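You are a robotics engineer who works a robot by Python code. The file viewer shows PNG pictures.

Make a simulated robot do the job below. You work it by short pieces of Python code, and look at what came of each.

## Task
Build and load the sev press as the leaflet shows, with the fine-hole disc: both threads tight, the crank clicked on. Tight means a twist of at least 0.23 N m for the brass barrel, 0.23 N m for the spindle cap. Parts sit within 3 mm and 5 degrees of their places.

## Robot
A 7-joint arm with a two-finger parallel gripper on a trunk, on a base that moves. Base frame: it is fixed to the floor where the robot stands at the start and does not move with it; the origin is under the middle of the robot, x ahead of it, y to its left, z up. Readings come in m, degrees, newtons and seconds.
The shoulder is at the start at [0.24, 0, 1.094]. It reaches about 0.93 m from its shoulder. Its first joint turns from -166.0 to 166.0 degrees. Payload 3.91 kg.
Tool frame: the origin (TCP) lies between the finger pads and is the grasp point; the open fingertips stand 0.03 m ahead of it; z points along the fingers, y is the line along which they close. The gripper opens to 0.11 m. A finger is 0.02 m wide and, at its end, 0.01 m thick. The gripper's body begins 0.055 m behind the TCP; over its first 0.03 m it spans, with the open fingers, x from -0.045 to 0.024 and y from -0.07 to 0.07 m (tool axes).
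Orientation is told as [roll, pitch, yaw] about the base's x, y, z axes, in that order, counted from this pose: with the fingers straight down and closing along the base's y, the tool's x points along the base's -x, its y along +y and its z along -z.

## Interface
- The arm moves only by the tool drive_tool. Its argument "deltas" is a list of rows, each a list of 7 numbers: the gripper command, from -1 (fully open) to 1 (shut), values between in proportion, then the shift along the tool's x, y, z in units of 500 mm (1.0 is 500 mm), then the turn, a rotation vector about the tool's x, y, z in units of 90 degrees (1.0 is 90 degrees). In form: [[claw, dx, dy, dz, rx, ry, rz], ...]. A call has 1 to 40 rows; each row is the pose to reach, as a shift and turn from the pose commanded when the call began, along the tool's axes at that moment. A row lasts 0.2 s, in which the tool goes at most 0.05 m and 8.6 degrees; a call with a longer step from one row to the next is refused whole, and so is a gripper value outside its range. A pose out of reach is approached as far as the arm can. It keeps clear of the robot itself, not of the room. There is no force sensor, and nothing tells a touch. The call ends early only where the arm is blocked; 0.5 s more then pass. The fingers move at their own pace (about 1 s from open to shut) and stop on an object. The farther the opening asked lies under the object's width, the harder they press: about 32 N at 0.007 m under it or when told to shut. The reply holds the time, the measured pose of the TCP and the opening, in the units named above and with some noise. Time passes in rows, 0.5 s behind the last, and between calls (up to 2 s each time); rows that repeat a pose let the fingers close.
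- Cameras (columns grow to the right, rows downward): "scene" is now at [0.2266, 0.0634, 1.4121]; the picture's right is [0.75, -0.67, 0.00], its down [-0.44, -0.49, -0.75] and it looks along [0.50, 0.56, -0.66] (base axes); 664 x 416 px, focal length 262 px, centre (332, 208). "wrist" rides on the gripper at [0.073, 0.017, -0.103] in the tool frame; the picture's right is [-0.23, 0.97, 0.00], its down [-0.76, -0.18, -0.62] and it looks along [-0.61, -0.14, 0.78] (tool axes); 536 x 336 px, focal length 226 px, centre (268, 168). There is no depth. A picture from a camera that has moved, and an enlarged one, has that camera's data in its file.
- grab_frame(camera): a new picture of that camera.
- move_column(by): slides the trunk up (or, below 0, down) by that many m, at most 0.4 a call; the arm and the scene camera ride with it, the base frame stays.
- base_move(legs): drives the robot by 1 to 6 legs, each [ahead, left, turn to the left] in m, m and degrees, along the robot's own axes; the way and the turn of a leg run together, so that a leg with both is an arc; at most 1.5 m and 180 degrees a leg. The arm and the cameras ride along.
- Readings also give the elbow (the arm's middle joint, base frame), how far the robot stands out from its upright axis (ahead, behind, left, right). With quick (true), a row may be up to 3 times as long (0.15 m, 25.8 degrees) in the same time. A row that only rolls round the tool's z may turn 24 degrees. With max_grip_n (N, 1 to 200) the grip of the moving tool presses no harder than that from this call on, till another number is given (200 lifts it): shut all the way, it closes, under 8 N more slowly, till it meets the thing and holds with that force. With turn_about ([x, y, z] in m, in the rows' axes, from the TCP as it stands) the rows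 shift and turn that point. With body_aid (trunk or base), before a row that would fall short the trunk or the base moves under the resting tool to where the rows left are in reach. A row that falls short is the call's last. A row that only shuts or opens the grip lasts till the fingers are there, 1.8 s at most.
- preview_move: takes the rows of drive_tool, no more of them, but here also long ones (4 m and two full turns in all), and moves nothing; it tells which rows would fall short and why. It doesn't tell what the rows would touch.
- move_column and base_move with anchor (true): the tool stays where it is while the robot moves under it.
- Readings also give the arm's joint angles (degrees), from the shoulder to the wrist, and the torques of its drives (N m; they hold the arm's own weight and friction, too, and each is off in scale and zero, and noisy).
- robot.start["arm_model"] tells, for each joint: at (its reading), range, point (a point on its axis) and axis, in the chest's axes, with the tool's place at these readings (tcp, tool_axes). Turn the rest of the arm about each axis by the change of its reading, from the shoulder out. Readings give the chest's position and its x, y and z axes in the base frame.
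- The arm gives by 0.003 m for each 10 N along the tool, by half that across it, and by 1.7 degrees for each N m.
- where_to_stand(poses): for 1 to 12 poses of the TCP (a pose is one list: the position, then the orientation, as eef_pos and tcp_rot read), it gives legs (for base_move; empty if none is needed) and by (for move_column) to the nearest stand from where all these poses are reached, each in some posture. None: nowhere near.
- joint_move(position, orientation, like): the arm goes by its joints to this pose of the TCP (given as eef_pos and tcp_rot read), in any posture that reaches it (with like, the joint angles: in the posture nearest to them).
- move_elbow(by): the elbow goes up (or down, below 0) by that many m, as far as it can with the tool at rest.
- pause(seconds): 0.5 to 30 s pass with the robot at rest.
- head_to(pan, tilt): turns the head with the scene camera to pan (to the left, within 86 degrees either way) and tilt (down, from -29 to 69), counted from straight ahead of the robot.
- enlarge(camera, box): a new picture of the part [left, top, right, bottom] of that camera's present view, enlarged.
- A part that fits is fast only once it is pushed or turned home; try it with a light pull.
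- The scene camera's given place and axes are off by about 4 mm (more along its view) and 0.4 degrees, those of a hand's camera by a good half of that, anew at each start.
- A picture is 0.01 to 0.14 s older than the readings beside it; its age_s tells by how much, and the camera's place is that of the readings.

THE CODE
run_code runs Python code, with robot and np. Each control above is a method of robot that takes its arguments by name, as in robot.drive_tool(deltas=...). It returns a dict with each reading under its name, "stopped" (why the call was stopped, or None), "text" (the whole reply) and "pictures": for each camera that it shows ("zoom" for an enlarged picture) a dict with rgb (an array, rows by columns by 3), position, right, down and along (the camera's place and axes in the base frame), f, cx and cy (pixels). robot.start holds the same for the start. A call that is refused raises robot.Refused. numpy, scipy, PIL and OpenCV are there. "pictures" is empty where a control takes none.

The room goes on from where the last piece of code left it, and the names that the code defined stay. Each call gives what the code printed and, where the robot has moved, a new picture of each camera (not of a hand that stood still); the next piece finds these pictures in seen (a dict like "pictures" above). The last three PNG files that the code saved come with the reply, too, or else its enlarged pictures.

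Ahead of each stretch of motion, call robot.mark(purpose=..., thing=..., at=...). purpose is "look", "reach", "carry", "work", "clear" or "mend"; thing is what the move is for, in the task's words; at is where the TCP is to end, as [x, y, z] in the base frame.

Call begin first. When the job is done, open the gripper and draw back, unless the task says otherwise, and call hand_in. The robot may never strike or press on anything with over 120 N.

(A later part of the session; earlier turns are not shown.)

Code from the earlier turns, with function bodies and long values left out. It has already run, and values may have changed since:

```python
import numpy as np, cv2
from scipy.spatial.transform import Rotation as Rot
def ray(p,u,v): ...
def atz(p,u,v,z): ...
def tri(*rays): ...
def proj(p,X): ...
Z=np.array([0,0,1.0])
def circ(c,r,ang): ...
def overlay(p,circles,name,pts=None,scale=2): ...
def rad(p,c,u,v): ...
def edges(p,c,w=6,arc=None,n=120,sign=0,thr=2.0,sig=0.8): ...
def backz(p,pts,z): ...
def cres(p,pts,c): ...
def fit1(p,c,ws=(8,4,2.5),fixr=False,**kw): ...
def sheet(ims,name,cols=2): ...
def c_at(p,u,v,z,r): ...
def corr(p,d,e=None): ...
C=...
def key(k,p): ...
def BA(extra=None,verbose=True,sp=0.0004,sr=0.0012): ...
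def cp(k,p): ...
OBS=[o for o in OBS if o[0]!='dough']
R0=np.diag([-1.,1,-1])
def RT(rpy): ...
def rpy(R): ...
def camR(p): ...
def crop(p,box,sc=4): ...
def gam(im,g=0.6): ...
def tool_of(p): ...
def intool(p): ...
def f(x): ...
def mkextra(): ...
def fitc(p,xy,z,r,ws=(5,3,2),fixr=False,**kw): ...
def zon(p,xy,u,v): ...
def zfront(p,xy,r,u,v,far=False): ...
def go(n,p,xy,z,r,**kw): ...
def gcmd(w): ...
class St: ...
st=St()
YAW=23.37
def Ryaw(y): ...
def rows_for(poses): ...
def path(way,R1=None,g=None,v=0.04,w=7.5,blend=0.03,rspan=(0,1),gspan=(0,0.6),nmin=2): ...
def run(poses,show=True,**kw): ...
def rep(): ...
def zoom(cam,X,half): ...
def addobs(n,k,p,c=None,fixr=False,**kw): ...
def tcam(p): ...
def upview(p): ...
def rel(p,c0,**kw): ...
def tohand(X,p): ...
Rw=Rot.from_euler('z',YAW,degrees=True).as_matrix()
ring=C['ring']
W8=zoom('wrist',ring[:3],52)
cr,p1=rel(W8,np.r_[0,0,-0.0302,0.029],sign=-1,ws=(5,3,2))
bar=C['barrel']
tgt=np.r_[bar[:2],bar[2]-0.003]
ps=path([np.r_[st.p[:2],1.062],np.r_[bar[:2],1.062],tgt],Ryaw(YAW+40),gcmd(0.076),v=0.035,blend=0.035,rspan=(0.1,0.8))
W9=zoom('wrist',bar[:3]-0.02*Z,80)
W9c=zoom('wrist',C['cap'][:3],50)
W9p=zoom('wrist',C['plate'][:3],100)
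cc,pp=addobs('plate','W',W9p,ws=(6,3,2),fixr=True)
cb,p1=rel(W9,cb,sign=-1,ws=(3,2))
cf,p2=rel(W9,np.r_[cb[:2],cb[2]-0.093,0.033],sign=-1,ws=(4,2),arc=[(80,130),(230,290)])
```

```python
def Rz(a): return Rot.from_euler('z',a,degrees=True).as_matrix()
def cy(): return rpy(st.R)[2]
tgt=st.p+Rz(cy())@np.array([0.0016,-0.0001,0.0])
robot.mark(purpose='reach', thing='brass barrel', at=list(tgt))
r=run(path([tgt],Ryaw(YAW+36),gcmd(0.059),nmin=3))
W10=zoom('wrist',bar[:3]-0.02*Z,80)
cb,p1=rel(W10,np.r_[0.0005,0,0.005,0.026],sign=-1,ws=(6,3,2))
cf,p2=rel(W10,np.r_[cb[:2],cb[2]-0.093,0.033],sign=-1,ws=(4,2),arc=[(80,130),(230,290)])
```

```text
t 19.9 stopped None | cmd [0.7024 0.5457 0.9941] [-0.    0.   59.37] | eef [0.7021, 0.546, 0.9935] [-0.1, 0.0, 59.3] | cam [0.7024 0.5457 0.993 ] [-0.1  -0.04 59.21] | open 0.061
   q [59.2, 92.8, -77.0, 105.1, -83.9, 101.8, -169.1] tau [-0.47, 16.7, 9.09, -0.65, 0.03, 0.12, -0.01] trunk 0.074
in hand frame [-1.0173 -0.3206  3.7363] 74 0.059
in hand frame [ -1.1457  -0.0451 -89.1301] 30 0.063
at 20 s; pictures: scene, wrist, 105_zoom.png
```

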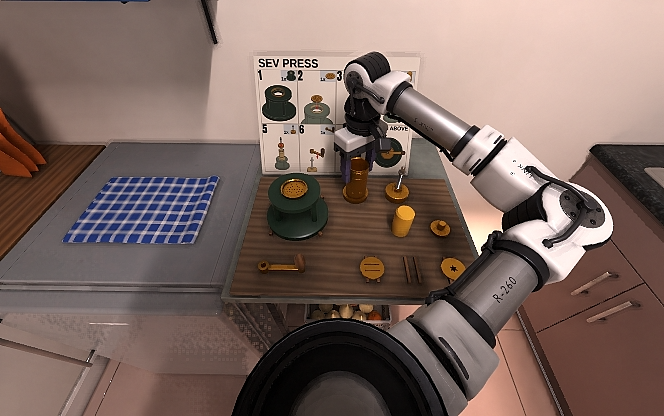

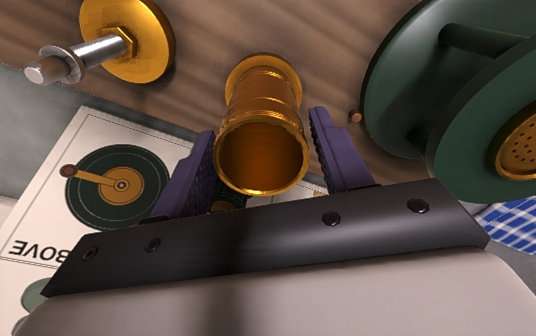

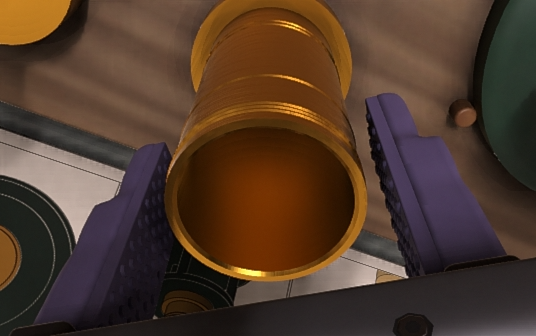

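```python
tgt=st.p+Rz(cy())@np.array([-0.0010,-0.0002,0.0])
r=run([(tgt,st.R,st.g),(tgt,st.R,1.0)],max_grip_n=22)
W11=zoom('wrist',bar[:3]-0.02*Z,80)
cb,p1=rel(W11,np.r_[0.0,0,0.0037,0.026],sign=-1,ws=(5,3,2))
cf,p2=rel(W11,np.r_[cb[:2],cb[2]-0.093,0.033],sign=-1,ws=(4,2),arc=[(80,130),(230,290)])
```

```text
t 21.4 stopped None | cmd [0.702  0.5447 0.9941] [-0.    0.   59.37] | eef [0.7023, 0.5445, 0.9945] [-0.1, 0.1, 59.2] | cam [0.7015 0.5445 0.9939] [-0.07  0.09 59.17] | open 0.0517
   q [59.7, 95.1, -78.4, 104.9, -82.0, 99.9, -169.3] tau [-0.02, 15.95, 9.33, -0.61, 0.07, 0.18, -0.03] trunk 0.074
in hand frame [-1.0874  0.0042  3.6216] 60 0.086
in hand frame [ -0.6083  -0.0327 -89.6707] 30 0.061
at 21 s; pictures: scene, wrist, 110_zoom.png
```

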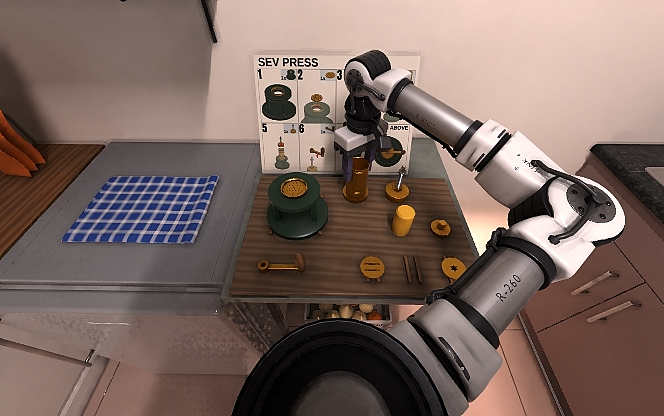

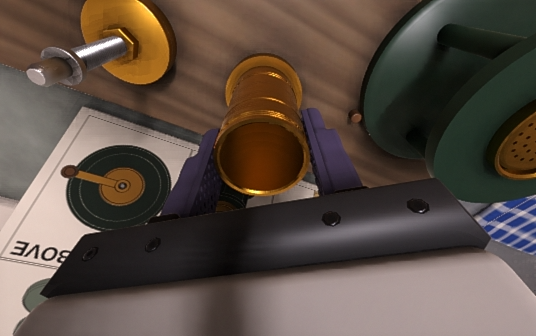

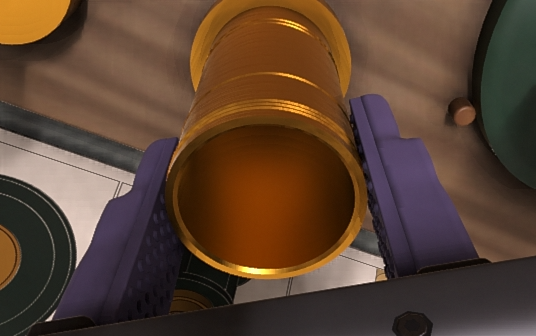

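```python
bh=np.array([-0.0007,0.0,-0.1013])
ring=C['ring']; y1=YAW+44
tgt=np.r_[ring[:2],ring[2]+0.010]-Rz(y1)@bh
robot.mark(purpose='carry', thing='brass barrel', at=list(tgt-0.014*Z))
ps=path([np.r_[st.p[:2],1.118],np.r_[tgt[:2],1.118],tgt],Ryaw(y1),v=0.032,blend=0.04,rspan=(0.3,0.9))
ps.append(ps[-1])
r=run(ps)
W12=zoom('wrist',ring[:3]+0.04*Z,75)
S12=zoom('scene',ring[:3]+0.02*Z,35)
cb,p1=rel(zoom('wrist',st.p,60),np.r_[-0.001,0,0.0037,0.026],sign=-1,ws=(5,3,2))
cf,p2=rel(W12,np.r_[-0.0006,0,-0.0896,0.033],sign=-1,ws=(4,2),arc=[(80,130),(230,290)])
cpl,p3=rel(W12,np.r_[tohand(C['plate'],W12),0.058],arc=[(60,300)],ws=(5,3,2))
sheet([overlay(W12,[],None,np.r_[p2,p3],1),S12['rgb']],'a.png')
```

```text
t 24.3 stopped None | cmd [0.5793 0.6505 1.1004] [ 0.    0.   67.37] | eef [0.5788, 0.6497, 1.1006] [0.0, -0.2, 67.2] | cam [0.5798 0.6507 1.101 ] [ 0.07 -0.1  67.09] | open 0.0517
   q [47.6, 107.9, -69.3, 110.5, -65.5, 101.8, -155.0] tau [0.33, 15.01, 10.21, -3.74, -0.03, 0.1, -0.11] trunk 0.074
in hand frame [-0.5724  0.1924  2.5918] 41 0.177
in hand frame [ -0.4939  -0.038  -90.7363] 29 0.048
in hand frame [  -0.9603   -0.1346 -119.1462] 50 0.053
at 24 s; pictures: scene, wrist, a.png
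```

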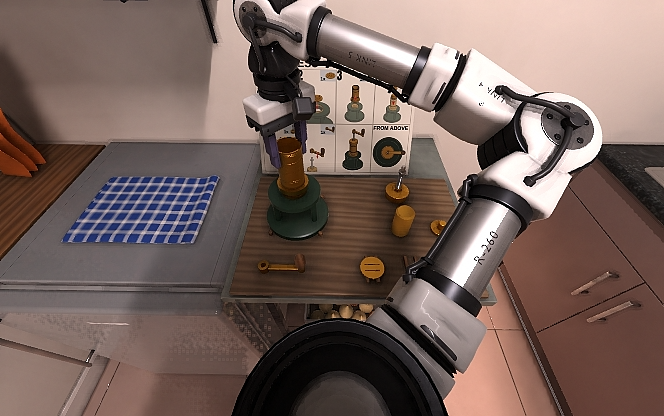

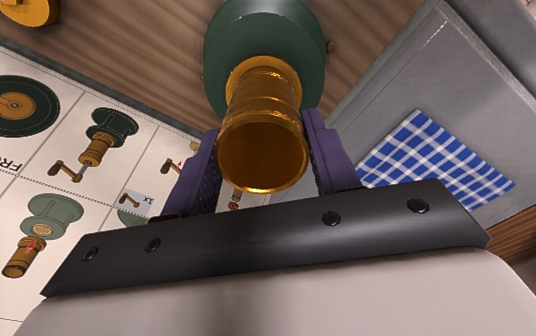

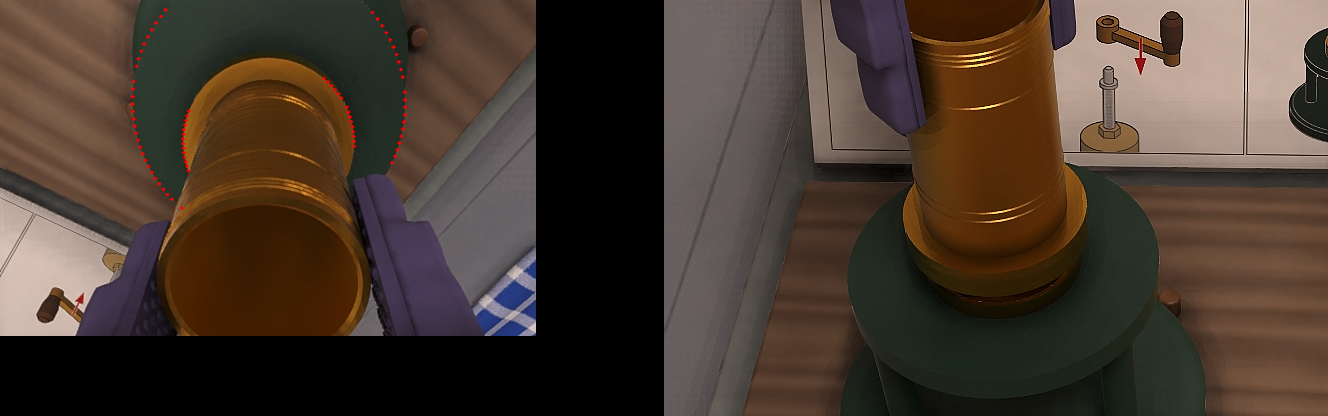

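```python
tgt=st.p+Rz(cy())@np.array([-0.0003,-0.0001,-0.0150])
ps=path([tgt],v=0.005); ps.append(ps[-1])
r=run(ps)
def meas_barrel(show=True):
    Wz=zoom('wrist',ring[:3]+0.03*Z,85); Sz=zoom('scene',ring[:3]+0.012*Z,35)
    cf,p2=rel(Wz,np.r_[-0.0006,0,-0.090,0.033],sign=-1,ws=(5,3,2),arc=[(80,130),(230,290)])
    cpl,p3=rel(Wz,np.r_[tohand(C['plate'],Wz),0.058],arc=[(70,290)],ws=(5,3,2))
    print('flange top over plate (wrist) mm',round((cf[2]-cpl[2])*1000,2))
    q=cp('S',Sz)
    a,pa,_=fit1(q,C['plate'],arc=[(110,290)],ws=(4,2))
    b,pb,_=fitc(q,a,a[2]+cf[2]-cpl[2],0.033,sign=-1,fixr=True,arc=[(150,260)],ws=(5,2))
    print('flange top over plate (scene) mm',round((b[2]-a[2])*1000,2),'plate',a)
    if show: sheet([overlay(Wz,[],None,np.r_[p2,p3],1),overlay(Sz,[],None,np.r_[pa,pb],1)],'a.png')
    return cf,cpl,Wz,Sz
cf,cpl,Wz,Sz=meas_barrel()
```

```text
t 25.5 stopped None | cmd [0.5793 0.6502 1.0854] [ 0.    0.   67.37] | eef [0.5801, 0.6518, 1.0899] [0.0, -0.2, 67.2] | cam [0.5796 0.652  1.0896] [ 0.05 -0.37 67.04] | open 0.0517
   q [47.9, 106.9, -70.2, 111.7, -66.7, 100.9, -154.6] tau [0.56, 12.26, 6.87, -1.48, 0.5, 0.27, -0.02] trunk 0.074
in hand frame [ -1.1674  -0.0432 -91.0727] 29 0.04
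in hand frame [  -1.1035   -0.1038 -108.0202] 52 0.078
flange top over plate (wrist) mm 16.95
flange top over plate (scene) mm 16.14 plate [0.5792 0.65   0.982  0.058 ]
at 26 s; pictures: scene, wrist, a.png
```

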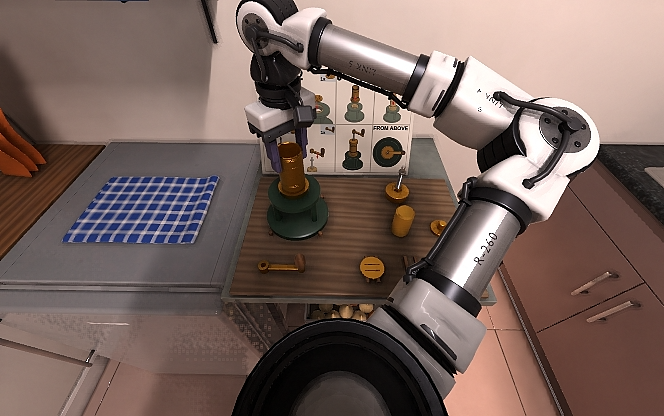

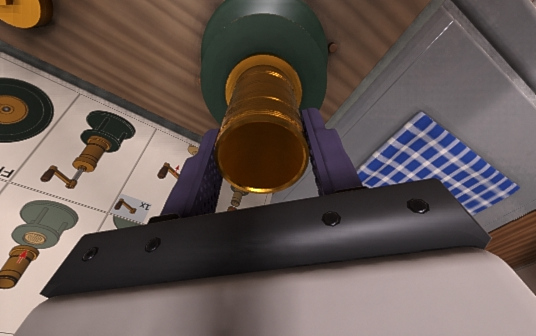

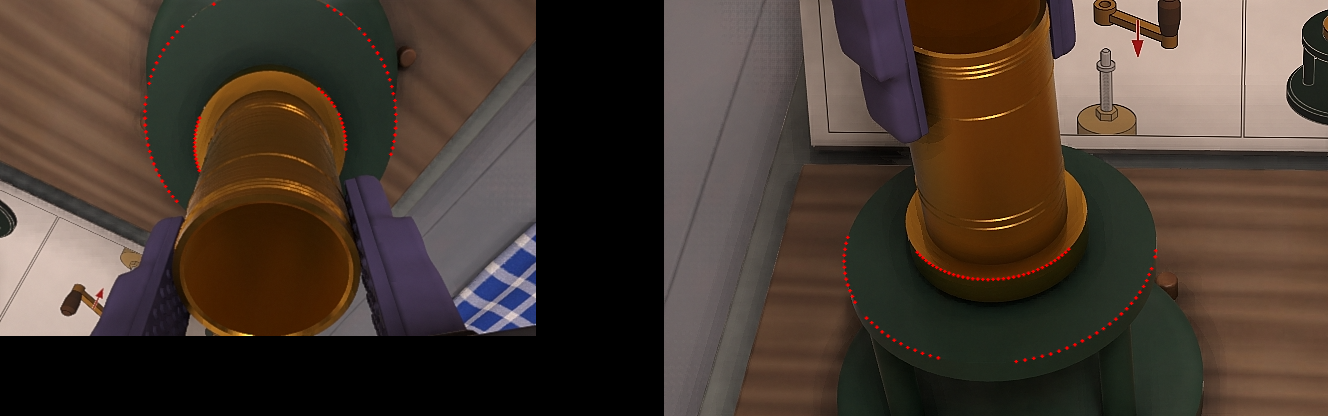

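```python
def screw(deg,axis_h,dz=0.0,step=20.0,g=None,settle=0,**kw):
    """turn clockwise (deg>0) about the vertical line through axis_h (hand frame, x,y)"""
    n=max(1,int(np.ceil(abs(deg)/step*1.15))); g=st.g if g is None else g
    wts=np.ones(n); 
    if n>=4: wts[0]=wts[-1]=0.5
    fr=np.cumsum(wts)/wts.sum()
    if abs(deg)*wts.max()/wts.sum()>23.9: raise ValueError
    a=R0@np.r_[axis_h[:2],0]
    rows=[[float(g),0,0,float(-dz*t/0.5),0,0,float(deg*t/90)] for t in fr]
    rows+= [rows[-1]]*settle
    r=robot.drive_tool(deltas=rows,turn_about=[float(v) for v in a],**kw)
    Rn=st.R@Rot.from_euler('z',deg,degrees=True).as_matrix()
    st.p=st.p+st.R@a-Rn@a+dz*Z; st.R=Rn; st.g=g; st.r=r
    st.log.append((st.p.copy(),st.R.copy(),{k:v for k,v in r.items() if k!='pictures'}))
    pw=r['pictures'].get('wrist') or robot.grab_frame(camera='wrist')['pictures']['wrist']
    st.mp,st.mR=tool_of(pw); rep(); return r
robot.mark(purpose='work', thing='brass barrel', at=list(st.p))
S_before=zoom('scene',[0.579,0.65,0.93],42)
r=screw(180,[-0.0008,0])
cf,cpl,Wz,Sz=meas_barrel()
```

```text
t 28.1 stopped None | cmd [0.5787 0.6487 1.0854] [   0.      0.   -112.63] | eef [0.5783, 0.6484, 1.0889] [0.0, 0.0, -112.5] | cam [0.5796 0.6498 1.0866] [  -0.     -0.04 -112.52] | open 0.0517
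   q [49.5, 111.4, -73.1, 111.9, -63.8, 96.6, 23.0] tau [0.68, 12.99, 7.06, -2.28, 0.31, 0.68, -0.02] trunk 0.074
in hand frame [ -0.819    0.0213 -90.0061] 30 0.048
in hand frame [  -0.506    -0.1192 -106.423 ] 52 0.064
flange top over plate (wrist) mm 16.42
flange top over plate (scene) mm 15.17 plate [0.579 0.65  0.982 0.058]
at 28 s; pictures: scene, wrist, a.png
```

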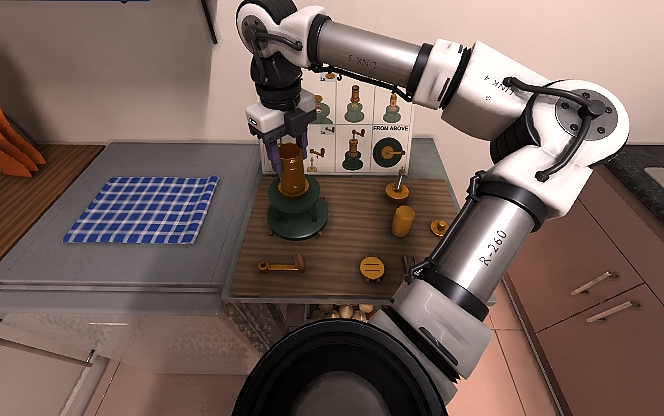

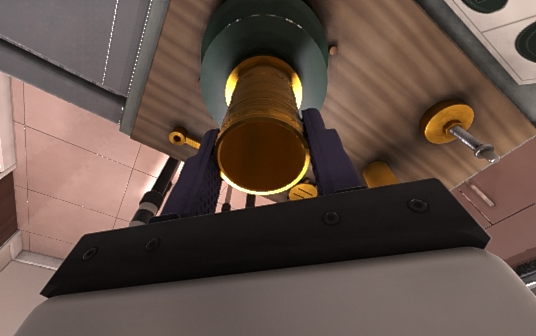

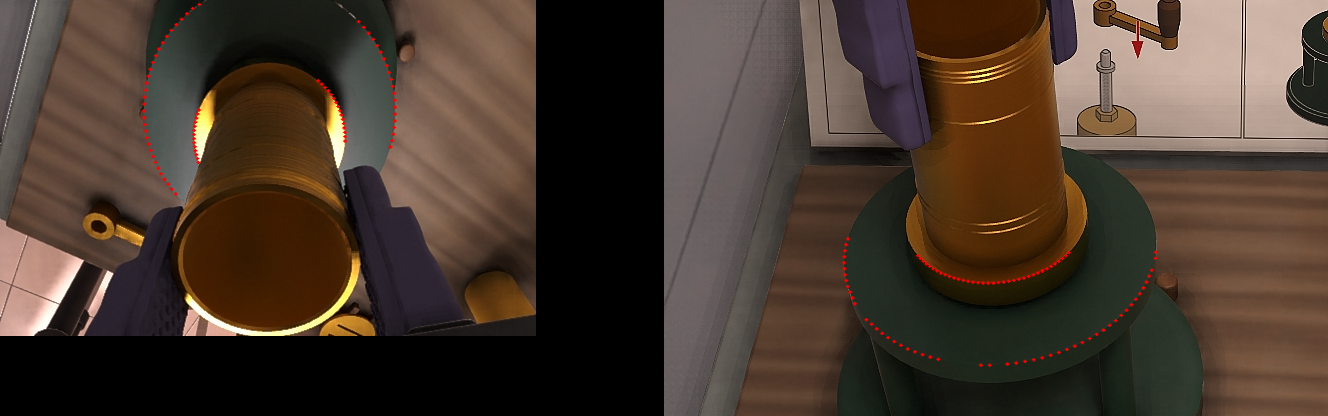

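```python
Wb1=Wz
OBS.append(('plate','W',Wz,fit1(upview(Wz),cpl,fixr=True,arc=[(70,290)],ws=(3,2))[1]))
Wc=zoom('wrist',C['cap'][:3],36); addobs('cap','W',Wc,sign=-1,ws=(8,4,2))
Wk=zoom('wrist',[0.43,0.63,0.905],30)
r=screw(140,[-0.0008,0],dz=-0.0003,max_grip_n=13)
cf,cpl,Wz,Sz=meas_barrel(False)
S_after=zoom('scene',[0.579,0.65,0.93],42)
sheet([S_before['rgb'],S_after['rgb'],Wz['rgb'],Sz['rgb']],'a.png')
```

```text
obs cap W [0.7422 0.4448 0.9097 0.0297] 116 0.084
t 30.2 stopped None | cmd [0.5787 0.6502 1.0851] [  0.     0.   107.37] | eef [0.5801, 0.6499, 1.0875] [0.0, -0.1, 107.4] | cam [0.5806 0.6509 1.087 ] [  0.02  -0.11 107.42] | open 0.0519
   q [50.0, 113.5, -74.3, 111.7, -62.3, 94.7, 162.0] tau [1.45, 12.89, 6.68, -2.65, -0.09, 0.44, -0.04] trunk 0.074
in hand frame [ -1.2094   0.0024 -90.3376] 30 0.038
in hand frame [  -1.084    -0.0709 -105.4913] 50 0.053
flange top over plate (wrist) mm 15.15
flange top over plate (scene) mm 14.33 plate [0.5792 0.6498 0.982  0.058 ]
at 30 s; pictures: scene, wrist, a.png
```

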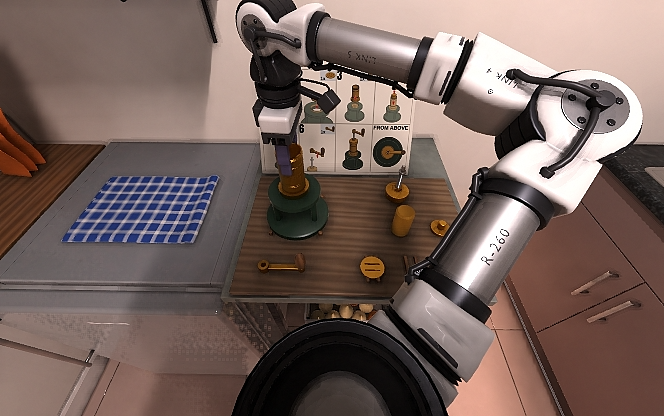

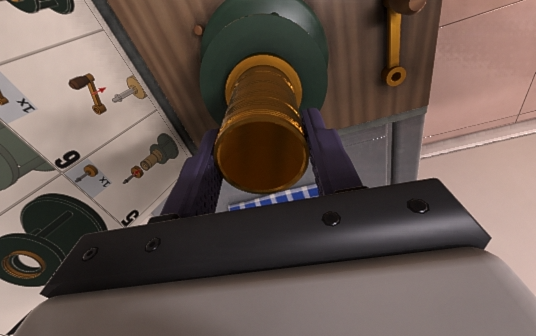

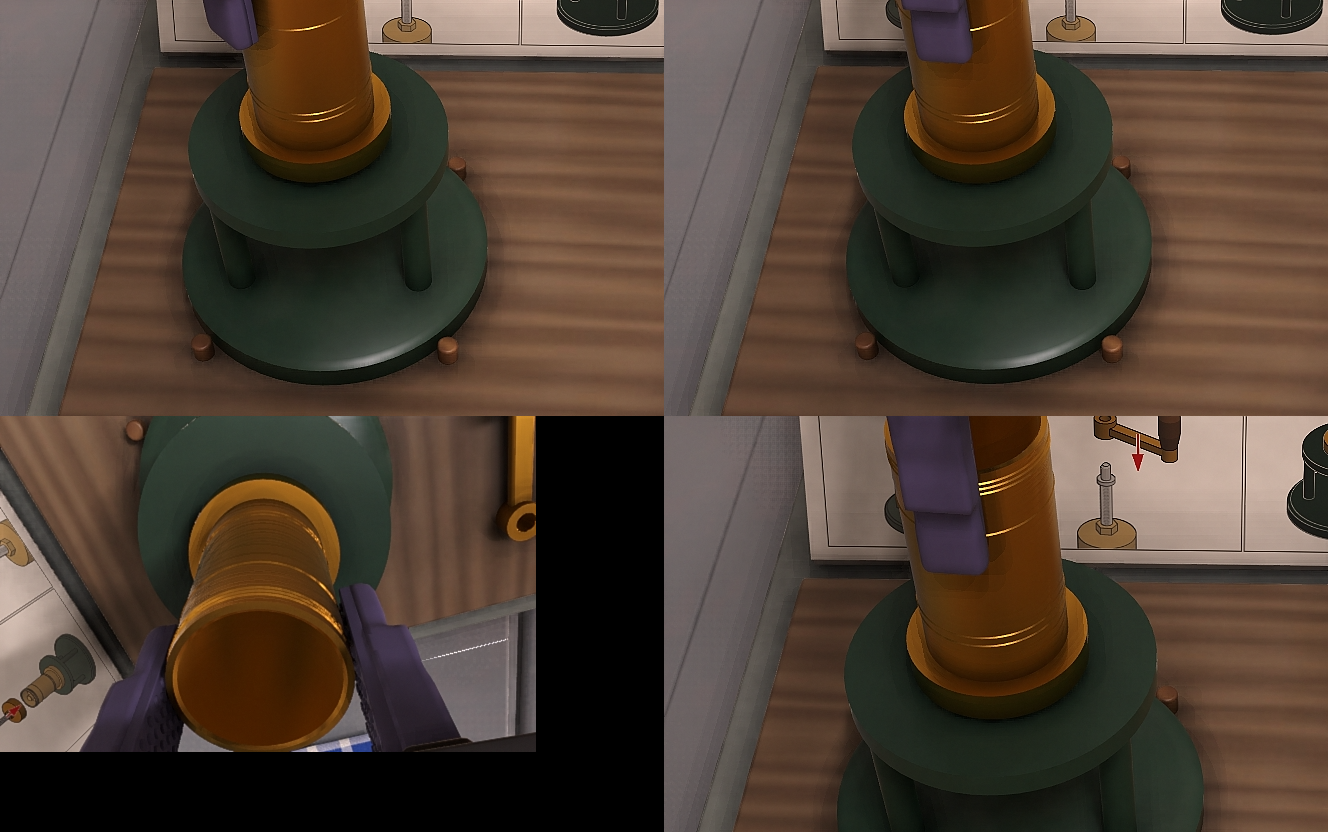

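```python
OBS.append(('plate','W',Wz,fit1(upview(Wz),cpl,fixr=True,arc=[(70,290)],ws=(3,2))[1]))
Wk2=zoom('wrist',[0.43,0.63,0.905],50)
q=cp('S',Sz)
print('flange bottom',fitc(q,C['plate'],0.9843,0.033,fixr=True,arc=[(160,250)],ws=(4,2))[0])
Sgap=gam(crop(Sz,(230,220,440,330)),0.5)
robot.mark(purpose='work', thing='brass barrel', at=list(st.p))
# centre the hand on the barrel's axis while the fingers open
ax=st.p+Rz(cy())@np.array([-0.0009,0,0.0]); print(ax)
g=gcmd(0.066)
r=run([(st.p+0.0015*Z,st.R,g),(ax+0.002*Z,st.R,g)])
r=screw(-320,[0,0],step=23.5)
W13=zoom('wrist',st.p,60)
cb,p1=rel(W13,np.r_[0,0,0.003,0.026],sign=-1,ws=(5,3,2))
cf,cpl,Wz,Sz=meas_barrel(False)
sheet([Sgap,Wk2['rgb'],Wk['rgb'],overlay(W13,[],None,p1,1)],'a.png')
```

```text
flange bottom [0.5791 0.6499 0.9845 0.033 ]
[0.579  0.6494 1.0851]
t 30.9 stopped None | cmd [0.579  0.6494 1.0871] [  0.     0.   107.37] | eef [0.5801, 0.648, 1.0865] [0.0, -0.1, 107.3] | cam [0.5804 0.6493 1.0862] [ -0.03  -0.11 107.33] | open 0.0658
   q [50.3, 113.4, -74.3, 111.8, -62.4, 94.6, 162.0] tau [0.25, 12.63, 8.26, -3.04, -0.11, -0.02, -0.09] trunk 0.074
t 34.6 stopped None | cmd [0.579  0.6494 1.0871] [ 0.    0.   67.37] | eef [0.578, 0.6487, 1.0863] [-0.4, 0.0, 67.5] | cam [0.5796 0.6487 1.0867] [-0.24  0.12 67.49] | open 0.0658
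   q [46.9, 104.2, -68.7, 112.1, -68.5, 103.8, -153.7] tau [-0.05, 14.75, 8.4, -2.37, 0.0, 0.08, 0.01] trunk 0.074
in hand frame [-0.0515 -0.2511  1.0584] 78 0.135
in hand frame [  1.2857   0.1209 -89.5852] 30 0.05
in hand frame [   1.4644    0.1785 -104.8024] 44 0.072
flange top over plate (wrist) mm 15.22
flange top over plate (scene) mm 14.43 plate [0.5791 0.6498 0.982  0.058 ]
at 35 s; pictures: scene, wrist, a.png
```

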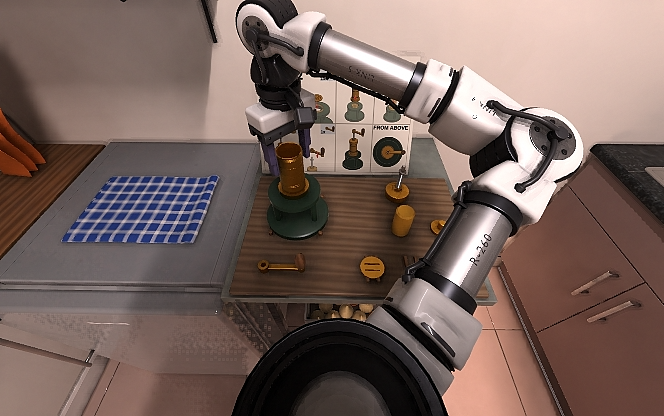

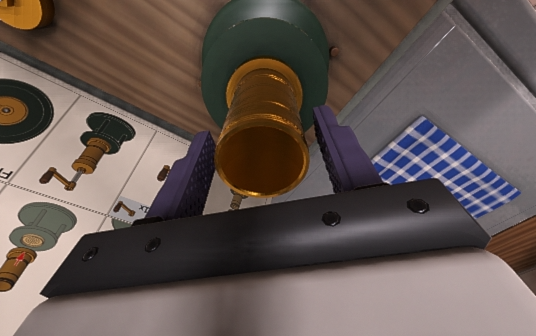

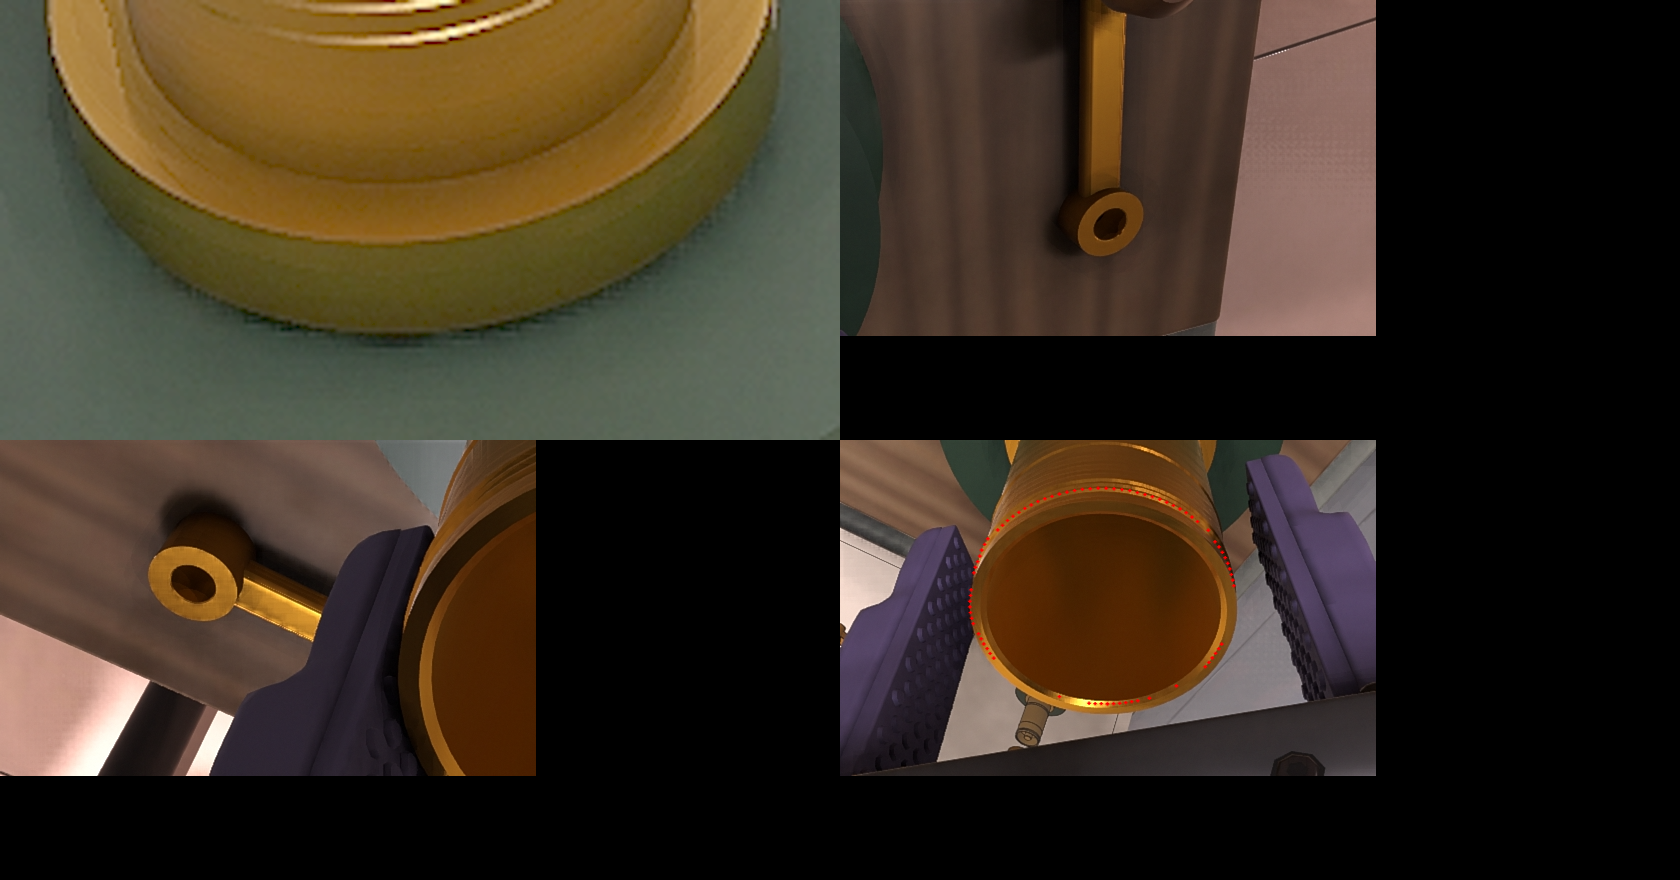

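```python
tgt=st.p+Rz(cy())@np.array([0.0005,0,0.0])
r=run([(tgt,st.R,st.g),(tgt,st.R,1.0)],max_grip_n=13)
r=screw(120,[0,0],dz=-0.0015)
cf,cpl,Wz,Sz=meas_barrel(False)
S_after=zoom('scene',[0.579,0.65,0.93],42)
sheet([S_after['rgb'],Wz['rgb']],'a.png')
```

```text
t 36.3 stopped None | cmd [0.5792 0.6498 1.0871] [ 0.    0.   67.37] | eef [0.5788, 0.6497, 1.086] [0.0, 0.1, 67.4] | cam [0.5799 0.6504 1.0866] [-0.11  0.15 67.44] | open 0.0517
   q [46.8, 104.1, -68.7, 111.8, -68.4, 103.8, -153.7] tau [0.2, 14.09, 8.59, -2.42, -0.09, 0.08, -0.02] trunk 0.074
t 38.2 stopped None | cmd [0.5792 0.6498 1.0856] [  0.     0.   -52.63] | eef [0.5793, 0.6501, 1.0854] [0.0, 0.2, -52.8] | cam [0.5792 0.652  1.0847] [  0.01   0.21 -52.88] | open 0.0516
   q [49.8, 112.5, -73.9, 111.9, -63.0, 95.3, -37.2] tau [0.95, 12.86, 6.64, -3.01, -0.25, 0.56, 0.05] trunk 0.074
in hand frame [  0.5048  -0.0053 -89.1748] 30 0.065
in hand frame [   0.7478   -0.0765 -103.7508] 43 0.037
flange top over plate (wrist) mm 14.58
flange top over plate (scene) mm 13.68 plate [0.5792 0.6498 0.982  0.058 ]
at 38 s; pictures: scene, wrist, a.png
```

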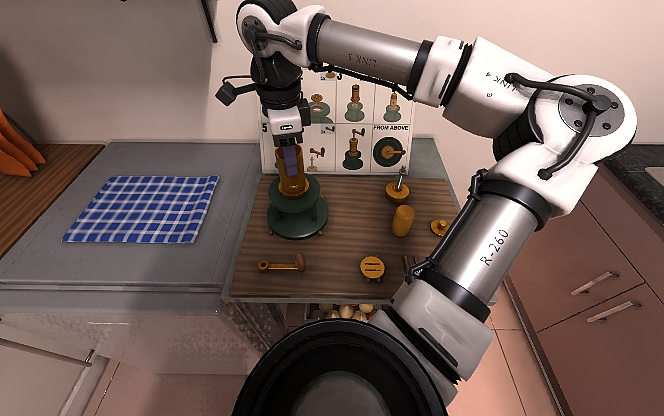

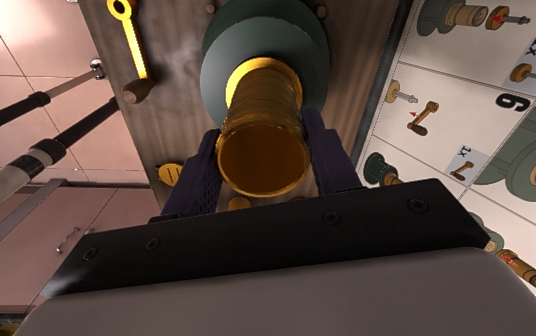

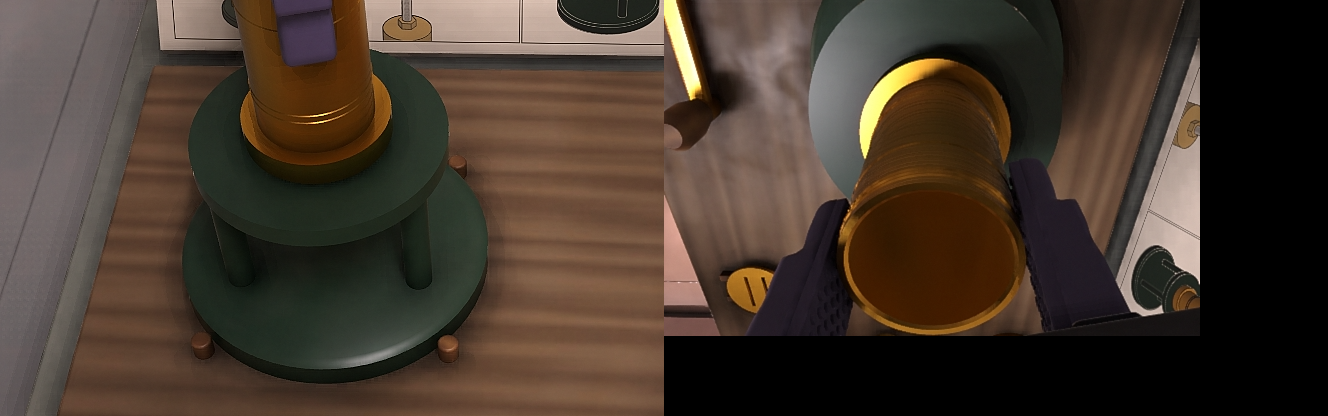

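```python
Wk3=zoom('wrist',[0.455,0.59,0.905],60)
r=screw(100,[0.0003,0],dz=-0.0006)
cf,cpl,Wz,Sz=meas_barrel(False)
S_after=zoom('scene',[0.579,0.65,0.93],42)
sheet([S_after['rgb'],Wk3['rgb']],'a.png')
```

```text
t 39.8 stopped None | cmd [0.5797 0.6497 1.085 ] [   0.      0.   -152.63] | eef [0.5799, 0.6498, 1.084] [0.1, 0.2, -152.8] | cam [0.5794 0.6507 1.0845] [  -0.01    0.17 -152.82] | open 0.0516
   q [49.5, 111.2, -73.4, 112.1, -64.2, 96.3, 63.4] tau [0.7, 13.4, 6.69, -2.8, 0.04, 0.63, 0.04] trunk 0.074
in hand frame [  0.249    0.0597 -89.2004] 30 0.066
in hand frame [   0.4523   -0.0423 -103.2139] 51 0.065
flange top over plate (wrist) mm 14.01
flange top over plate (scene) mm 13.12 plate [0.5792 0.6498 0.982  0.058 ]
at 40 s; pictures: scene, wrist, a.png
```

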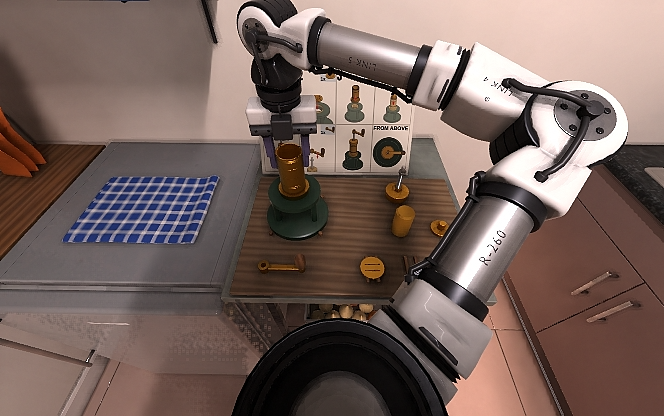

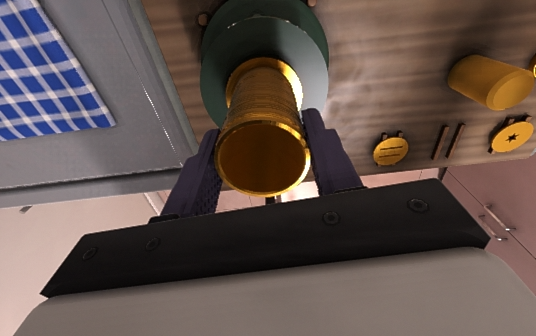

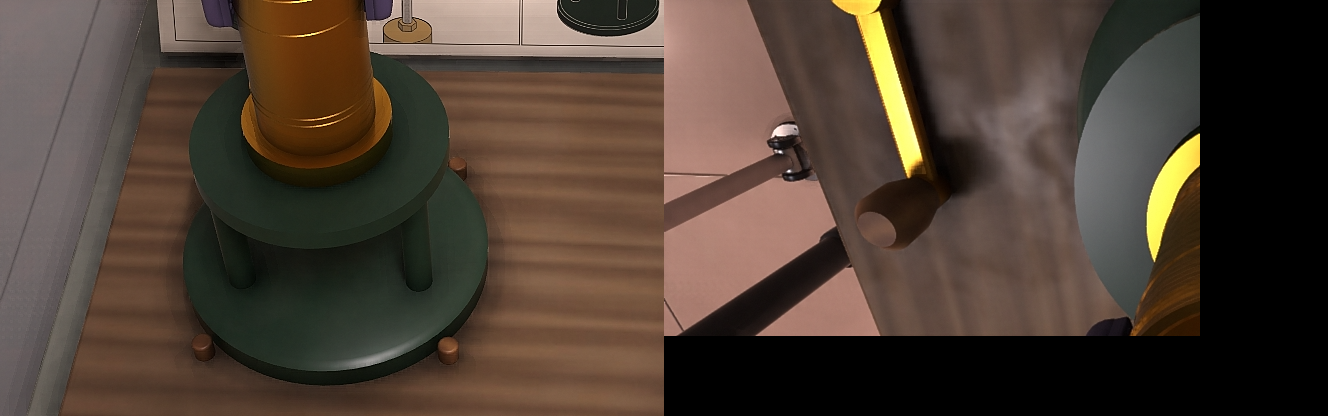

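```python
Wd=zoom('wrist',[0.634,0.407,0.93],40)
r=screw(100,[0.0003,0],dz=-0.0006)
cf,cpl,Wz,Sz=meas_barrel(False)
S_after=zoom('scene',[0.579,0.65,0.93],42)
sheet([S_after['rgb'],Wd['rgb']],'a.png')
```

```text
t 41.4 stopped None | cmd [0.5795 0.6493 1.0844] [  0.     0.   107.37] | eef [0.5785, 0.6487, 1.0838] [0.1, 0.0, 107.0] | cam [0.5801 0.6506 1.0857] [  0.02   0.11 107.06] | open 0.0516
   q [50.3, 113.7, -75.0, 112.1, -62.4, 94.0, 162.3] tau [1.93, 12.98, 6.9, -2.7, -0.17, 0.68, 0.05] trunk 0.074
in hand frame [  0.2319  -0.0323 -89.4257] 30 0.032
in hand frame [   0.437    -0.1039 -102.6754] 50 0.068
flange top over plate (wrist) mm 13.25
flange top over plate (scene) mm 12.63 plate [0.5791 0.6497 0.982  0.0579]
at 41 s; pictures: scene, wrist, a.png
```

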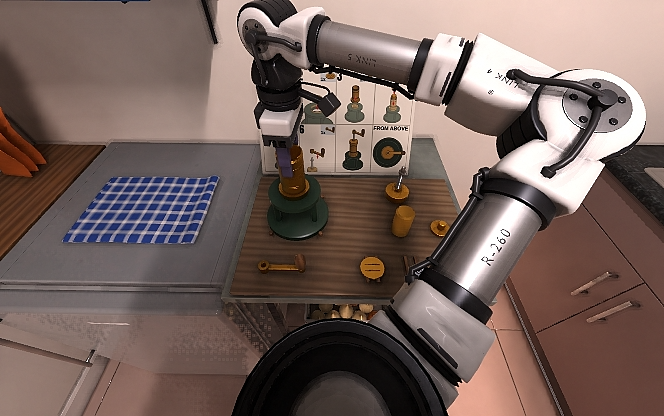

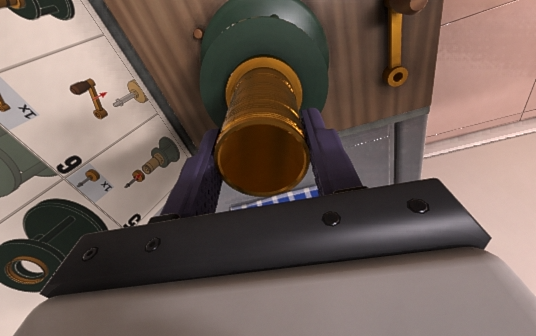

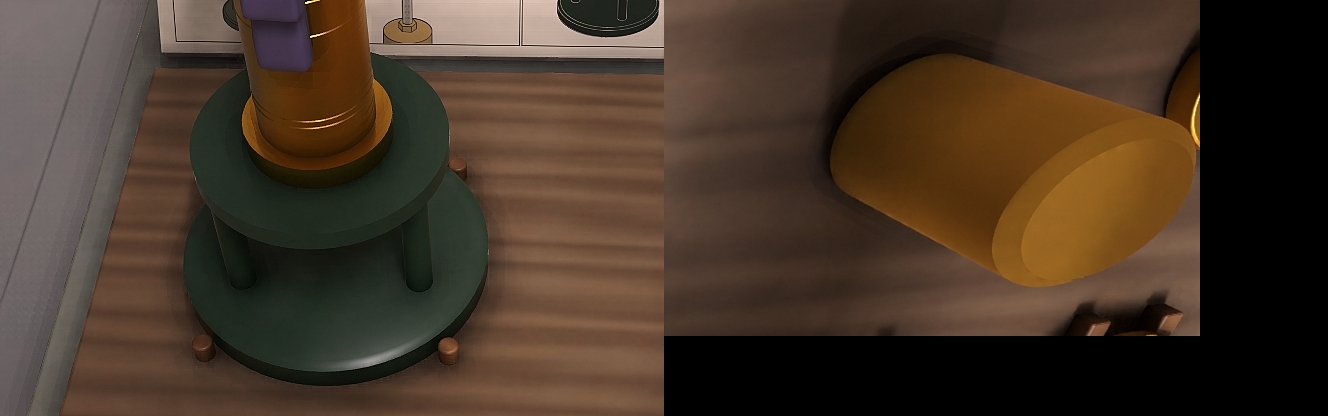

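```python
g=gcmd(0.066)
ax=st.p+Rz(cy())@np.array([0.0003,0,0.0]); print(ax)
r=run([(st.p,st.R,g),(ax,st.R,g)],show=False)
r=screw(-200,[0,0],step=23.5)
r=run([(st.p,st.R,1.0)],max_grip_n=13)
r=screw(75,[0,0],dz=-0.0010)
cf,cpl,Wz,Sz=meas_barrel(False)
S_after=zoom('scene',[0.579,0.65,0.93],42)
sheet([S_after['rgb'],Wz['rgb']],'a.png')
```

```text
[0.5794 0.6496 1.0844]
t 44.8 stopped None | cmd [0.5794 0.6496 1.0844] [  0.     0.   -52.63] | eef [0.5808, 0.6496, 1.084] [0.1, -0.1, -52.2] | cam [0.5807 0.65   1.0839] [  0.13  -0.2  -52.33] | open 0.0658
   q [47.1, 104.5, -69.4, 112.2, -68.5, 102.9, -34.2] tau [-0.31, 14.19, 8.76, -2.54, -0.05, 0.11, 0.01] trunk 0.074
t 46.2 stopped None | cmd [0.5794 0.6496 1.0844] [  0.     0.   -52.63] | eef [0.5806, 0.6496, 1.0838] [0.0, -0.4, -52.6] | cam [0.5799 0.6501 1.0842] [  0.08  -0.19 -52.69] | open 0.0518
   q [47.1, 104.5, -69.5, 112.1, -68.5, 102.9, -33.8] tau [0.24, 14.43, 8.61, -2.35, -0.04, 0.01, -0.01] trunk 0.074
t 47.6 stopped None | cmd [0.5794 0.6496 1.0834] [   0.      0.   -127.63] | eef [0.578, 0.6488, 1.0825] [0.0, 0.0, -127.4] | cam [0.5794 0.6512 1.0848] [   0.03    0.07 -127.52] | open 0.051
   q [50.1, 113.0, -74.5, 112.2, -62.8, 94.6, 37.1] tau [1.95, 13.34, 7.22, -3.76, -0.67, 0.29, 0.29] trunk 0.074
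in hand frame [ -1.0372   0.1018 -88.3107] 30 0.06
in hand frame [  -0.7906   -0.0166 -101.6947] 50 0.063
flange top over plate (wrist) mm 13.38
flange top over plate (scene) mm 12.17 plate [0.5793 0.6498 0.982  0.058 ]
at 48 s; pictures: scene, wrist, a.png
```

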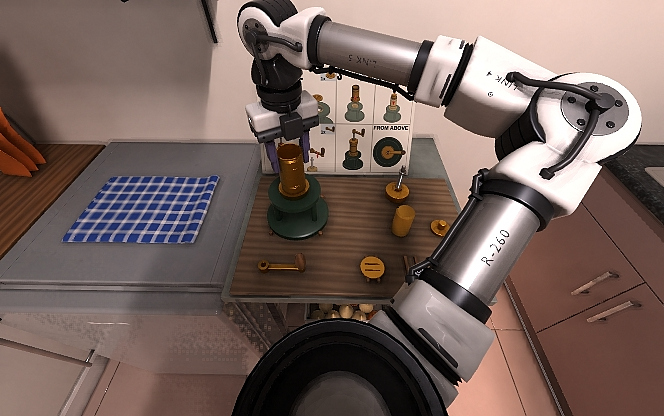

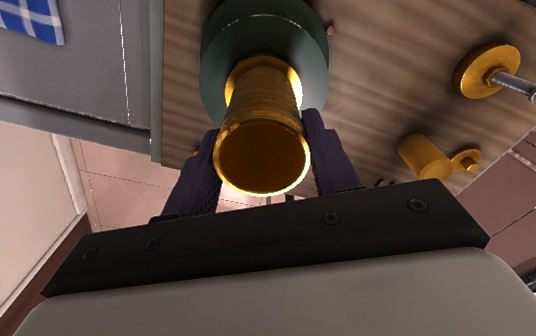

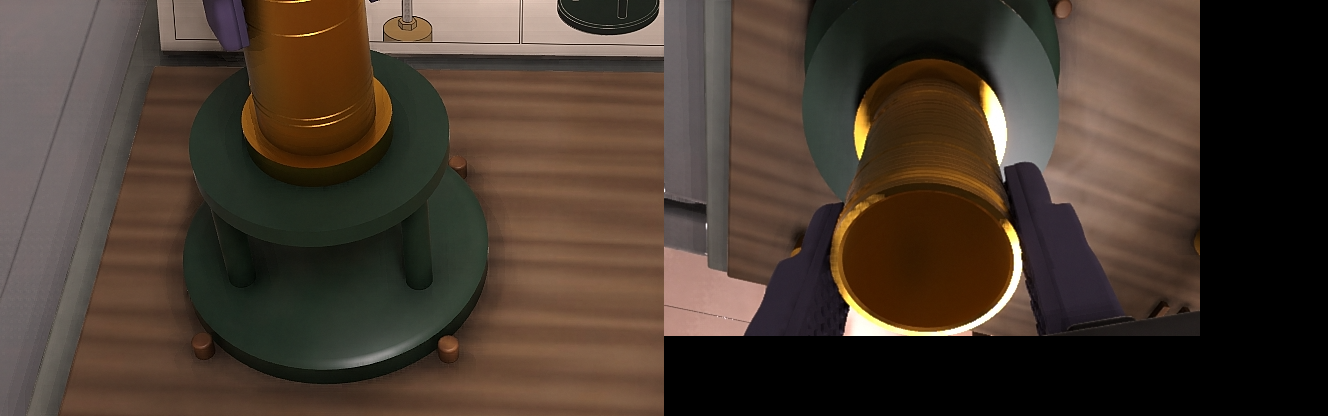

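```python
r=screw(8,[-0.0006,0],step=4.7)
cf,cpl,Wz,Sz=meas_barrel(False)
S_after2=zoom('scene',[0.579,0.65,0.93],42)
sheet([S_after['rgb'],S_after2['rgb']],'a.png')
```

```text
t 48.4 stopped None | cmd [0.5793 0.6497 1.0834] [   0.      0.   -135.63] | eef [0.578, 0.6488, 1.0825] [0.0, 0.0, -135.2] | cam [0.5797 0.6495 1.0837] [   0.03    0.16 -135.2 ] | open 0.0517
   q [49.9, 112.4, -74.1, 112.2, -63.3, 95.2, 45.2] tau [1.83, 13.08, 7.71, -4.43, -0.39, 0.24, 0.31] trunk 0.074
in hand frame [ -1.0089   0.0156 -88.6031] 30 0.061
in hand frame [  -0.764    -0.0784 -101.7206] 50 0.061
flange top over plate (wrist) mm 13.12
flange top over plate (scene) mm 12.19 plate [0.5791 0.6499 0.982  0.058 ]
at 48 s; pictures: scene, wrist, a.png
```

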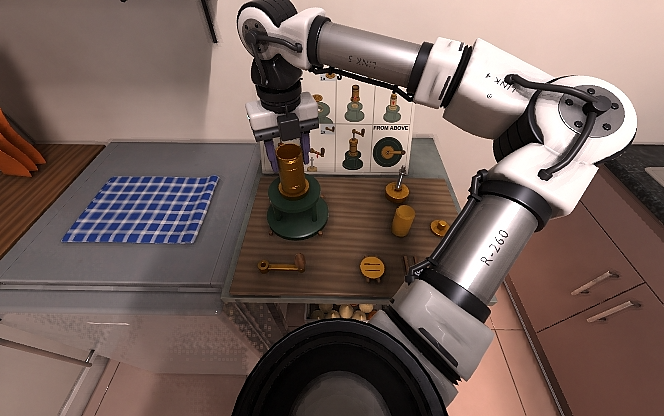

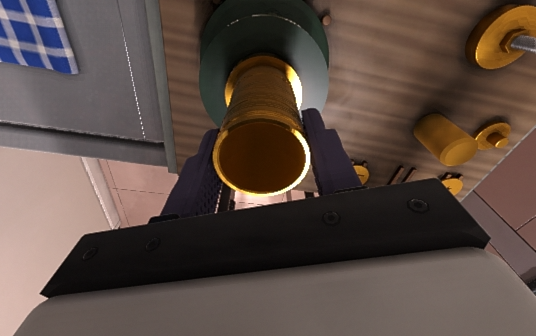

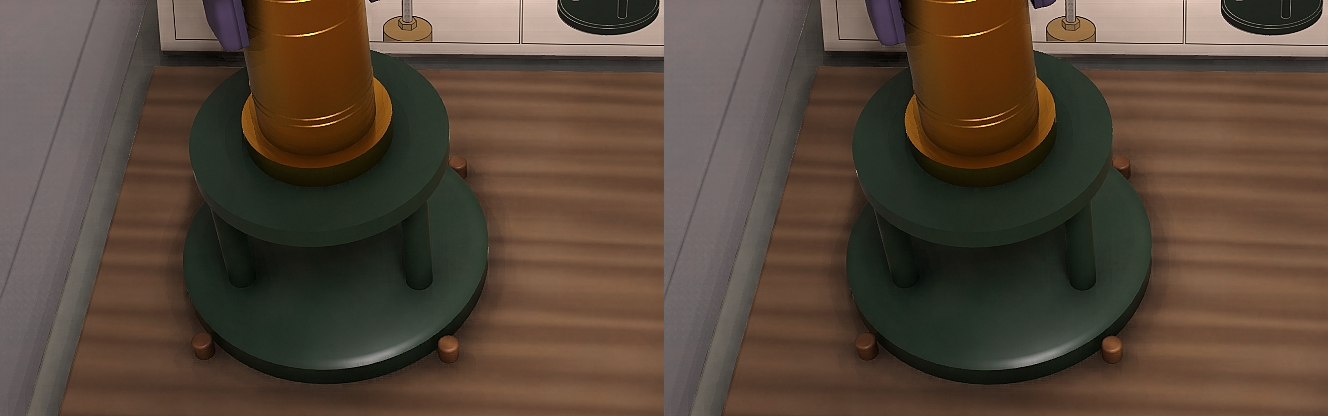

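```python
r=screw(8,[-0.0006,0],step=3.2,max_grip_n=20)
cf,cpl,Wz,Sz=meas_barrel(False)
S_after3=zoom('scene',[0.579,0.65,0.93],42)
sheet([S_after2['rgb'],S_after3['rgb']],'a.png')
```

```text
t 49.3 stopped None | cmd [0.5793 0.6497 1.0834] [   0.      0.   -143.63] | eef [0.578, 0.649, 1.0825] [0.0, 0.0, -143.1] | cam [0.5793 0.6505 1.0834] [  -0.05    0.11 -143.  ] | open 0.0517
   q [49.8, 112.2, -73.8, 112.1, -63.3, 95.6, 53.2] tau [1.61, 13.66, 7.91, -4.41, -0.67, 0.08, 0.4] trunk 0.074
in hand frame [ -0.9442   0.0865 -88.4392] 30 0.064
in hand frame [  -0.7557   -0.0384 -101.6672] 51 0.06
flange top over plate (wrist) mm 13.23
flange top over plate (scene) mm 12.19 plate [0.579  0.6499 0.982  0.058 ]
at 49 s; pictures: scene, wrist, a.png
```

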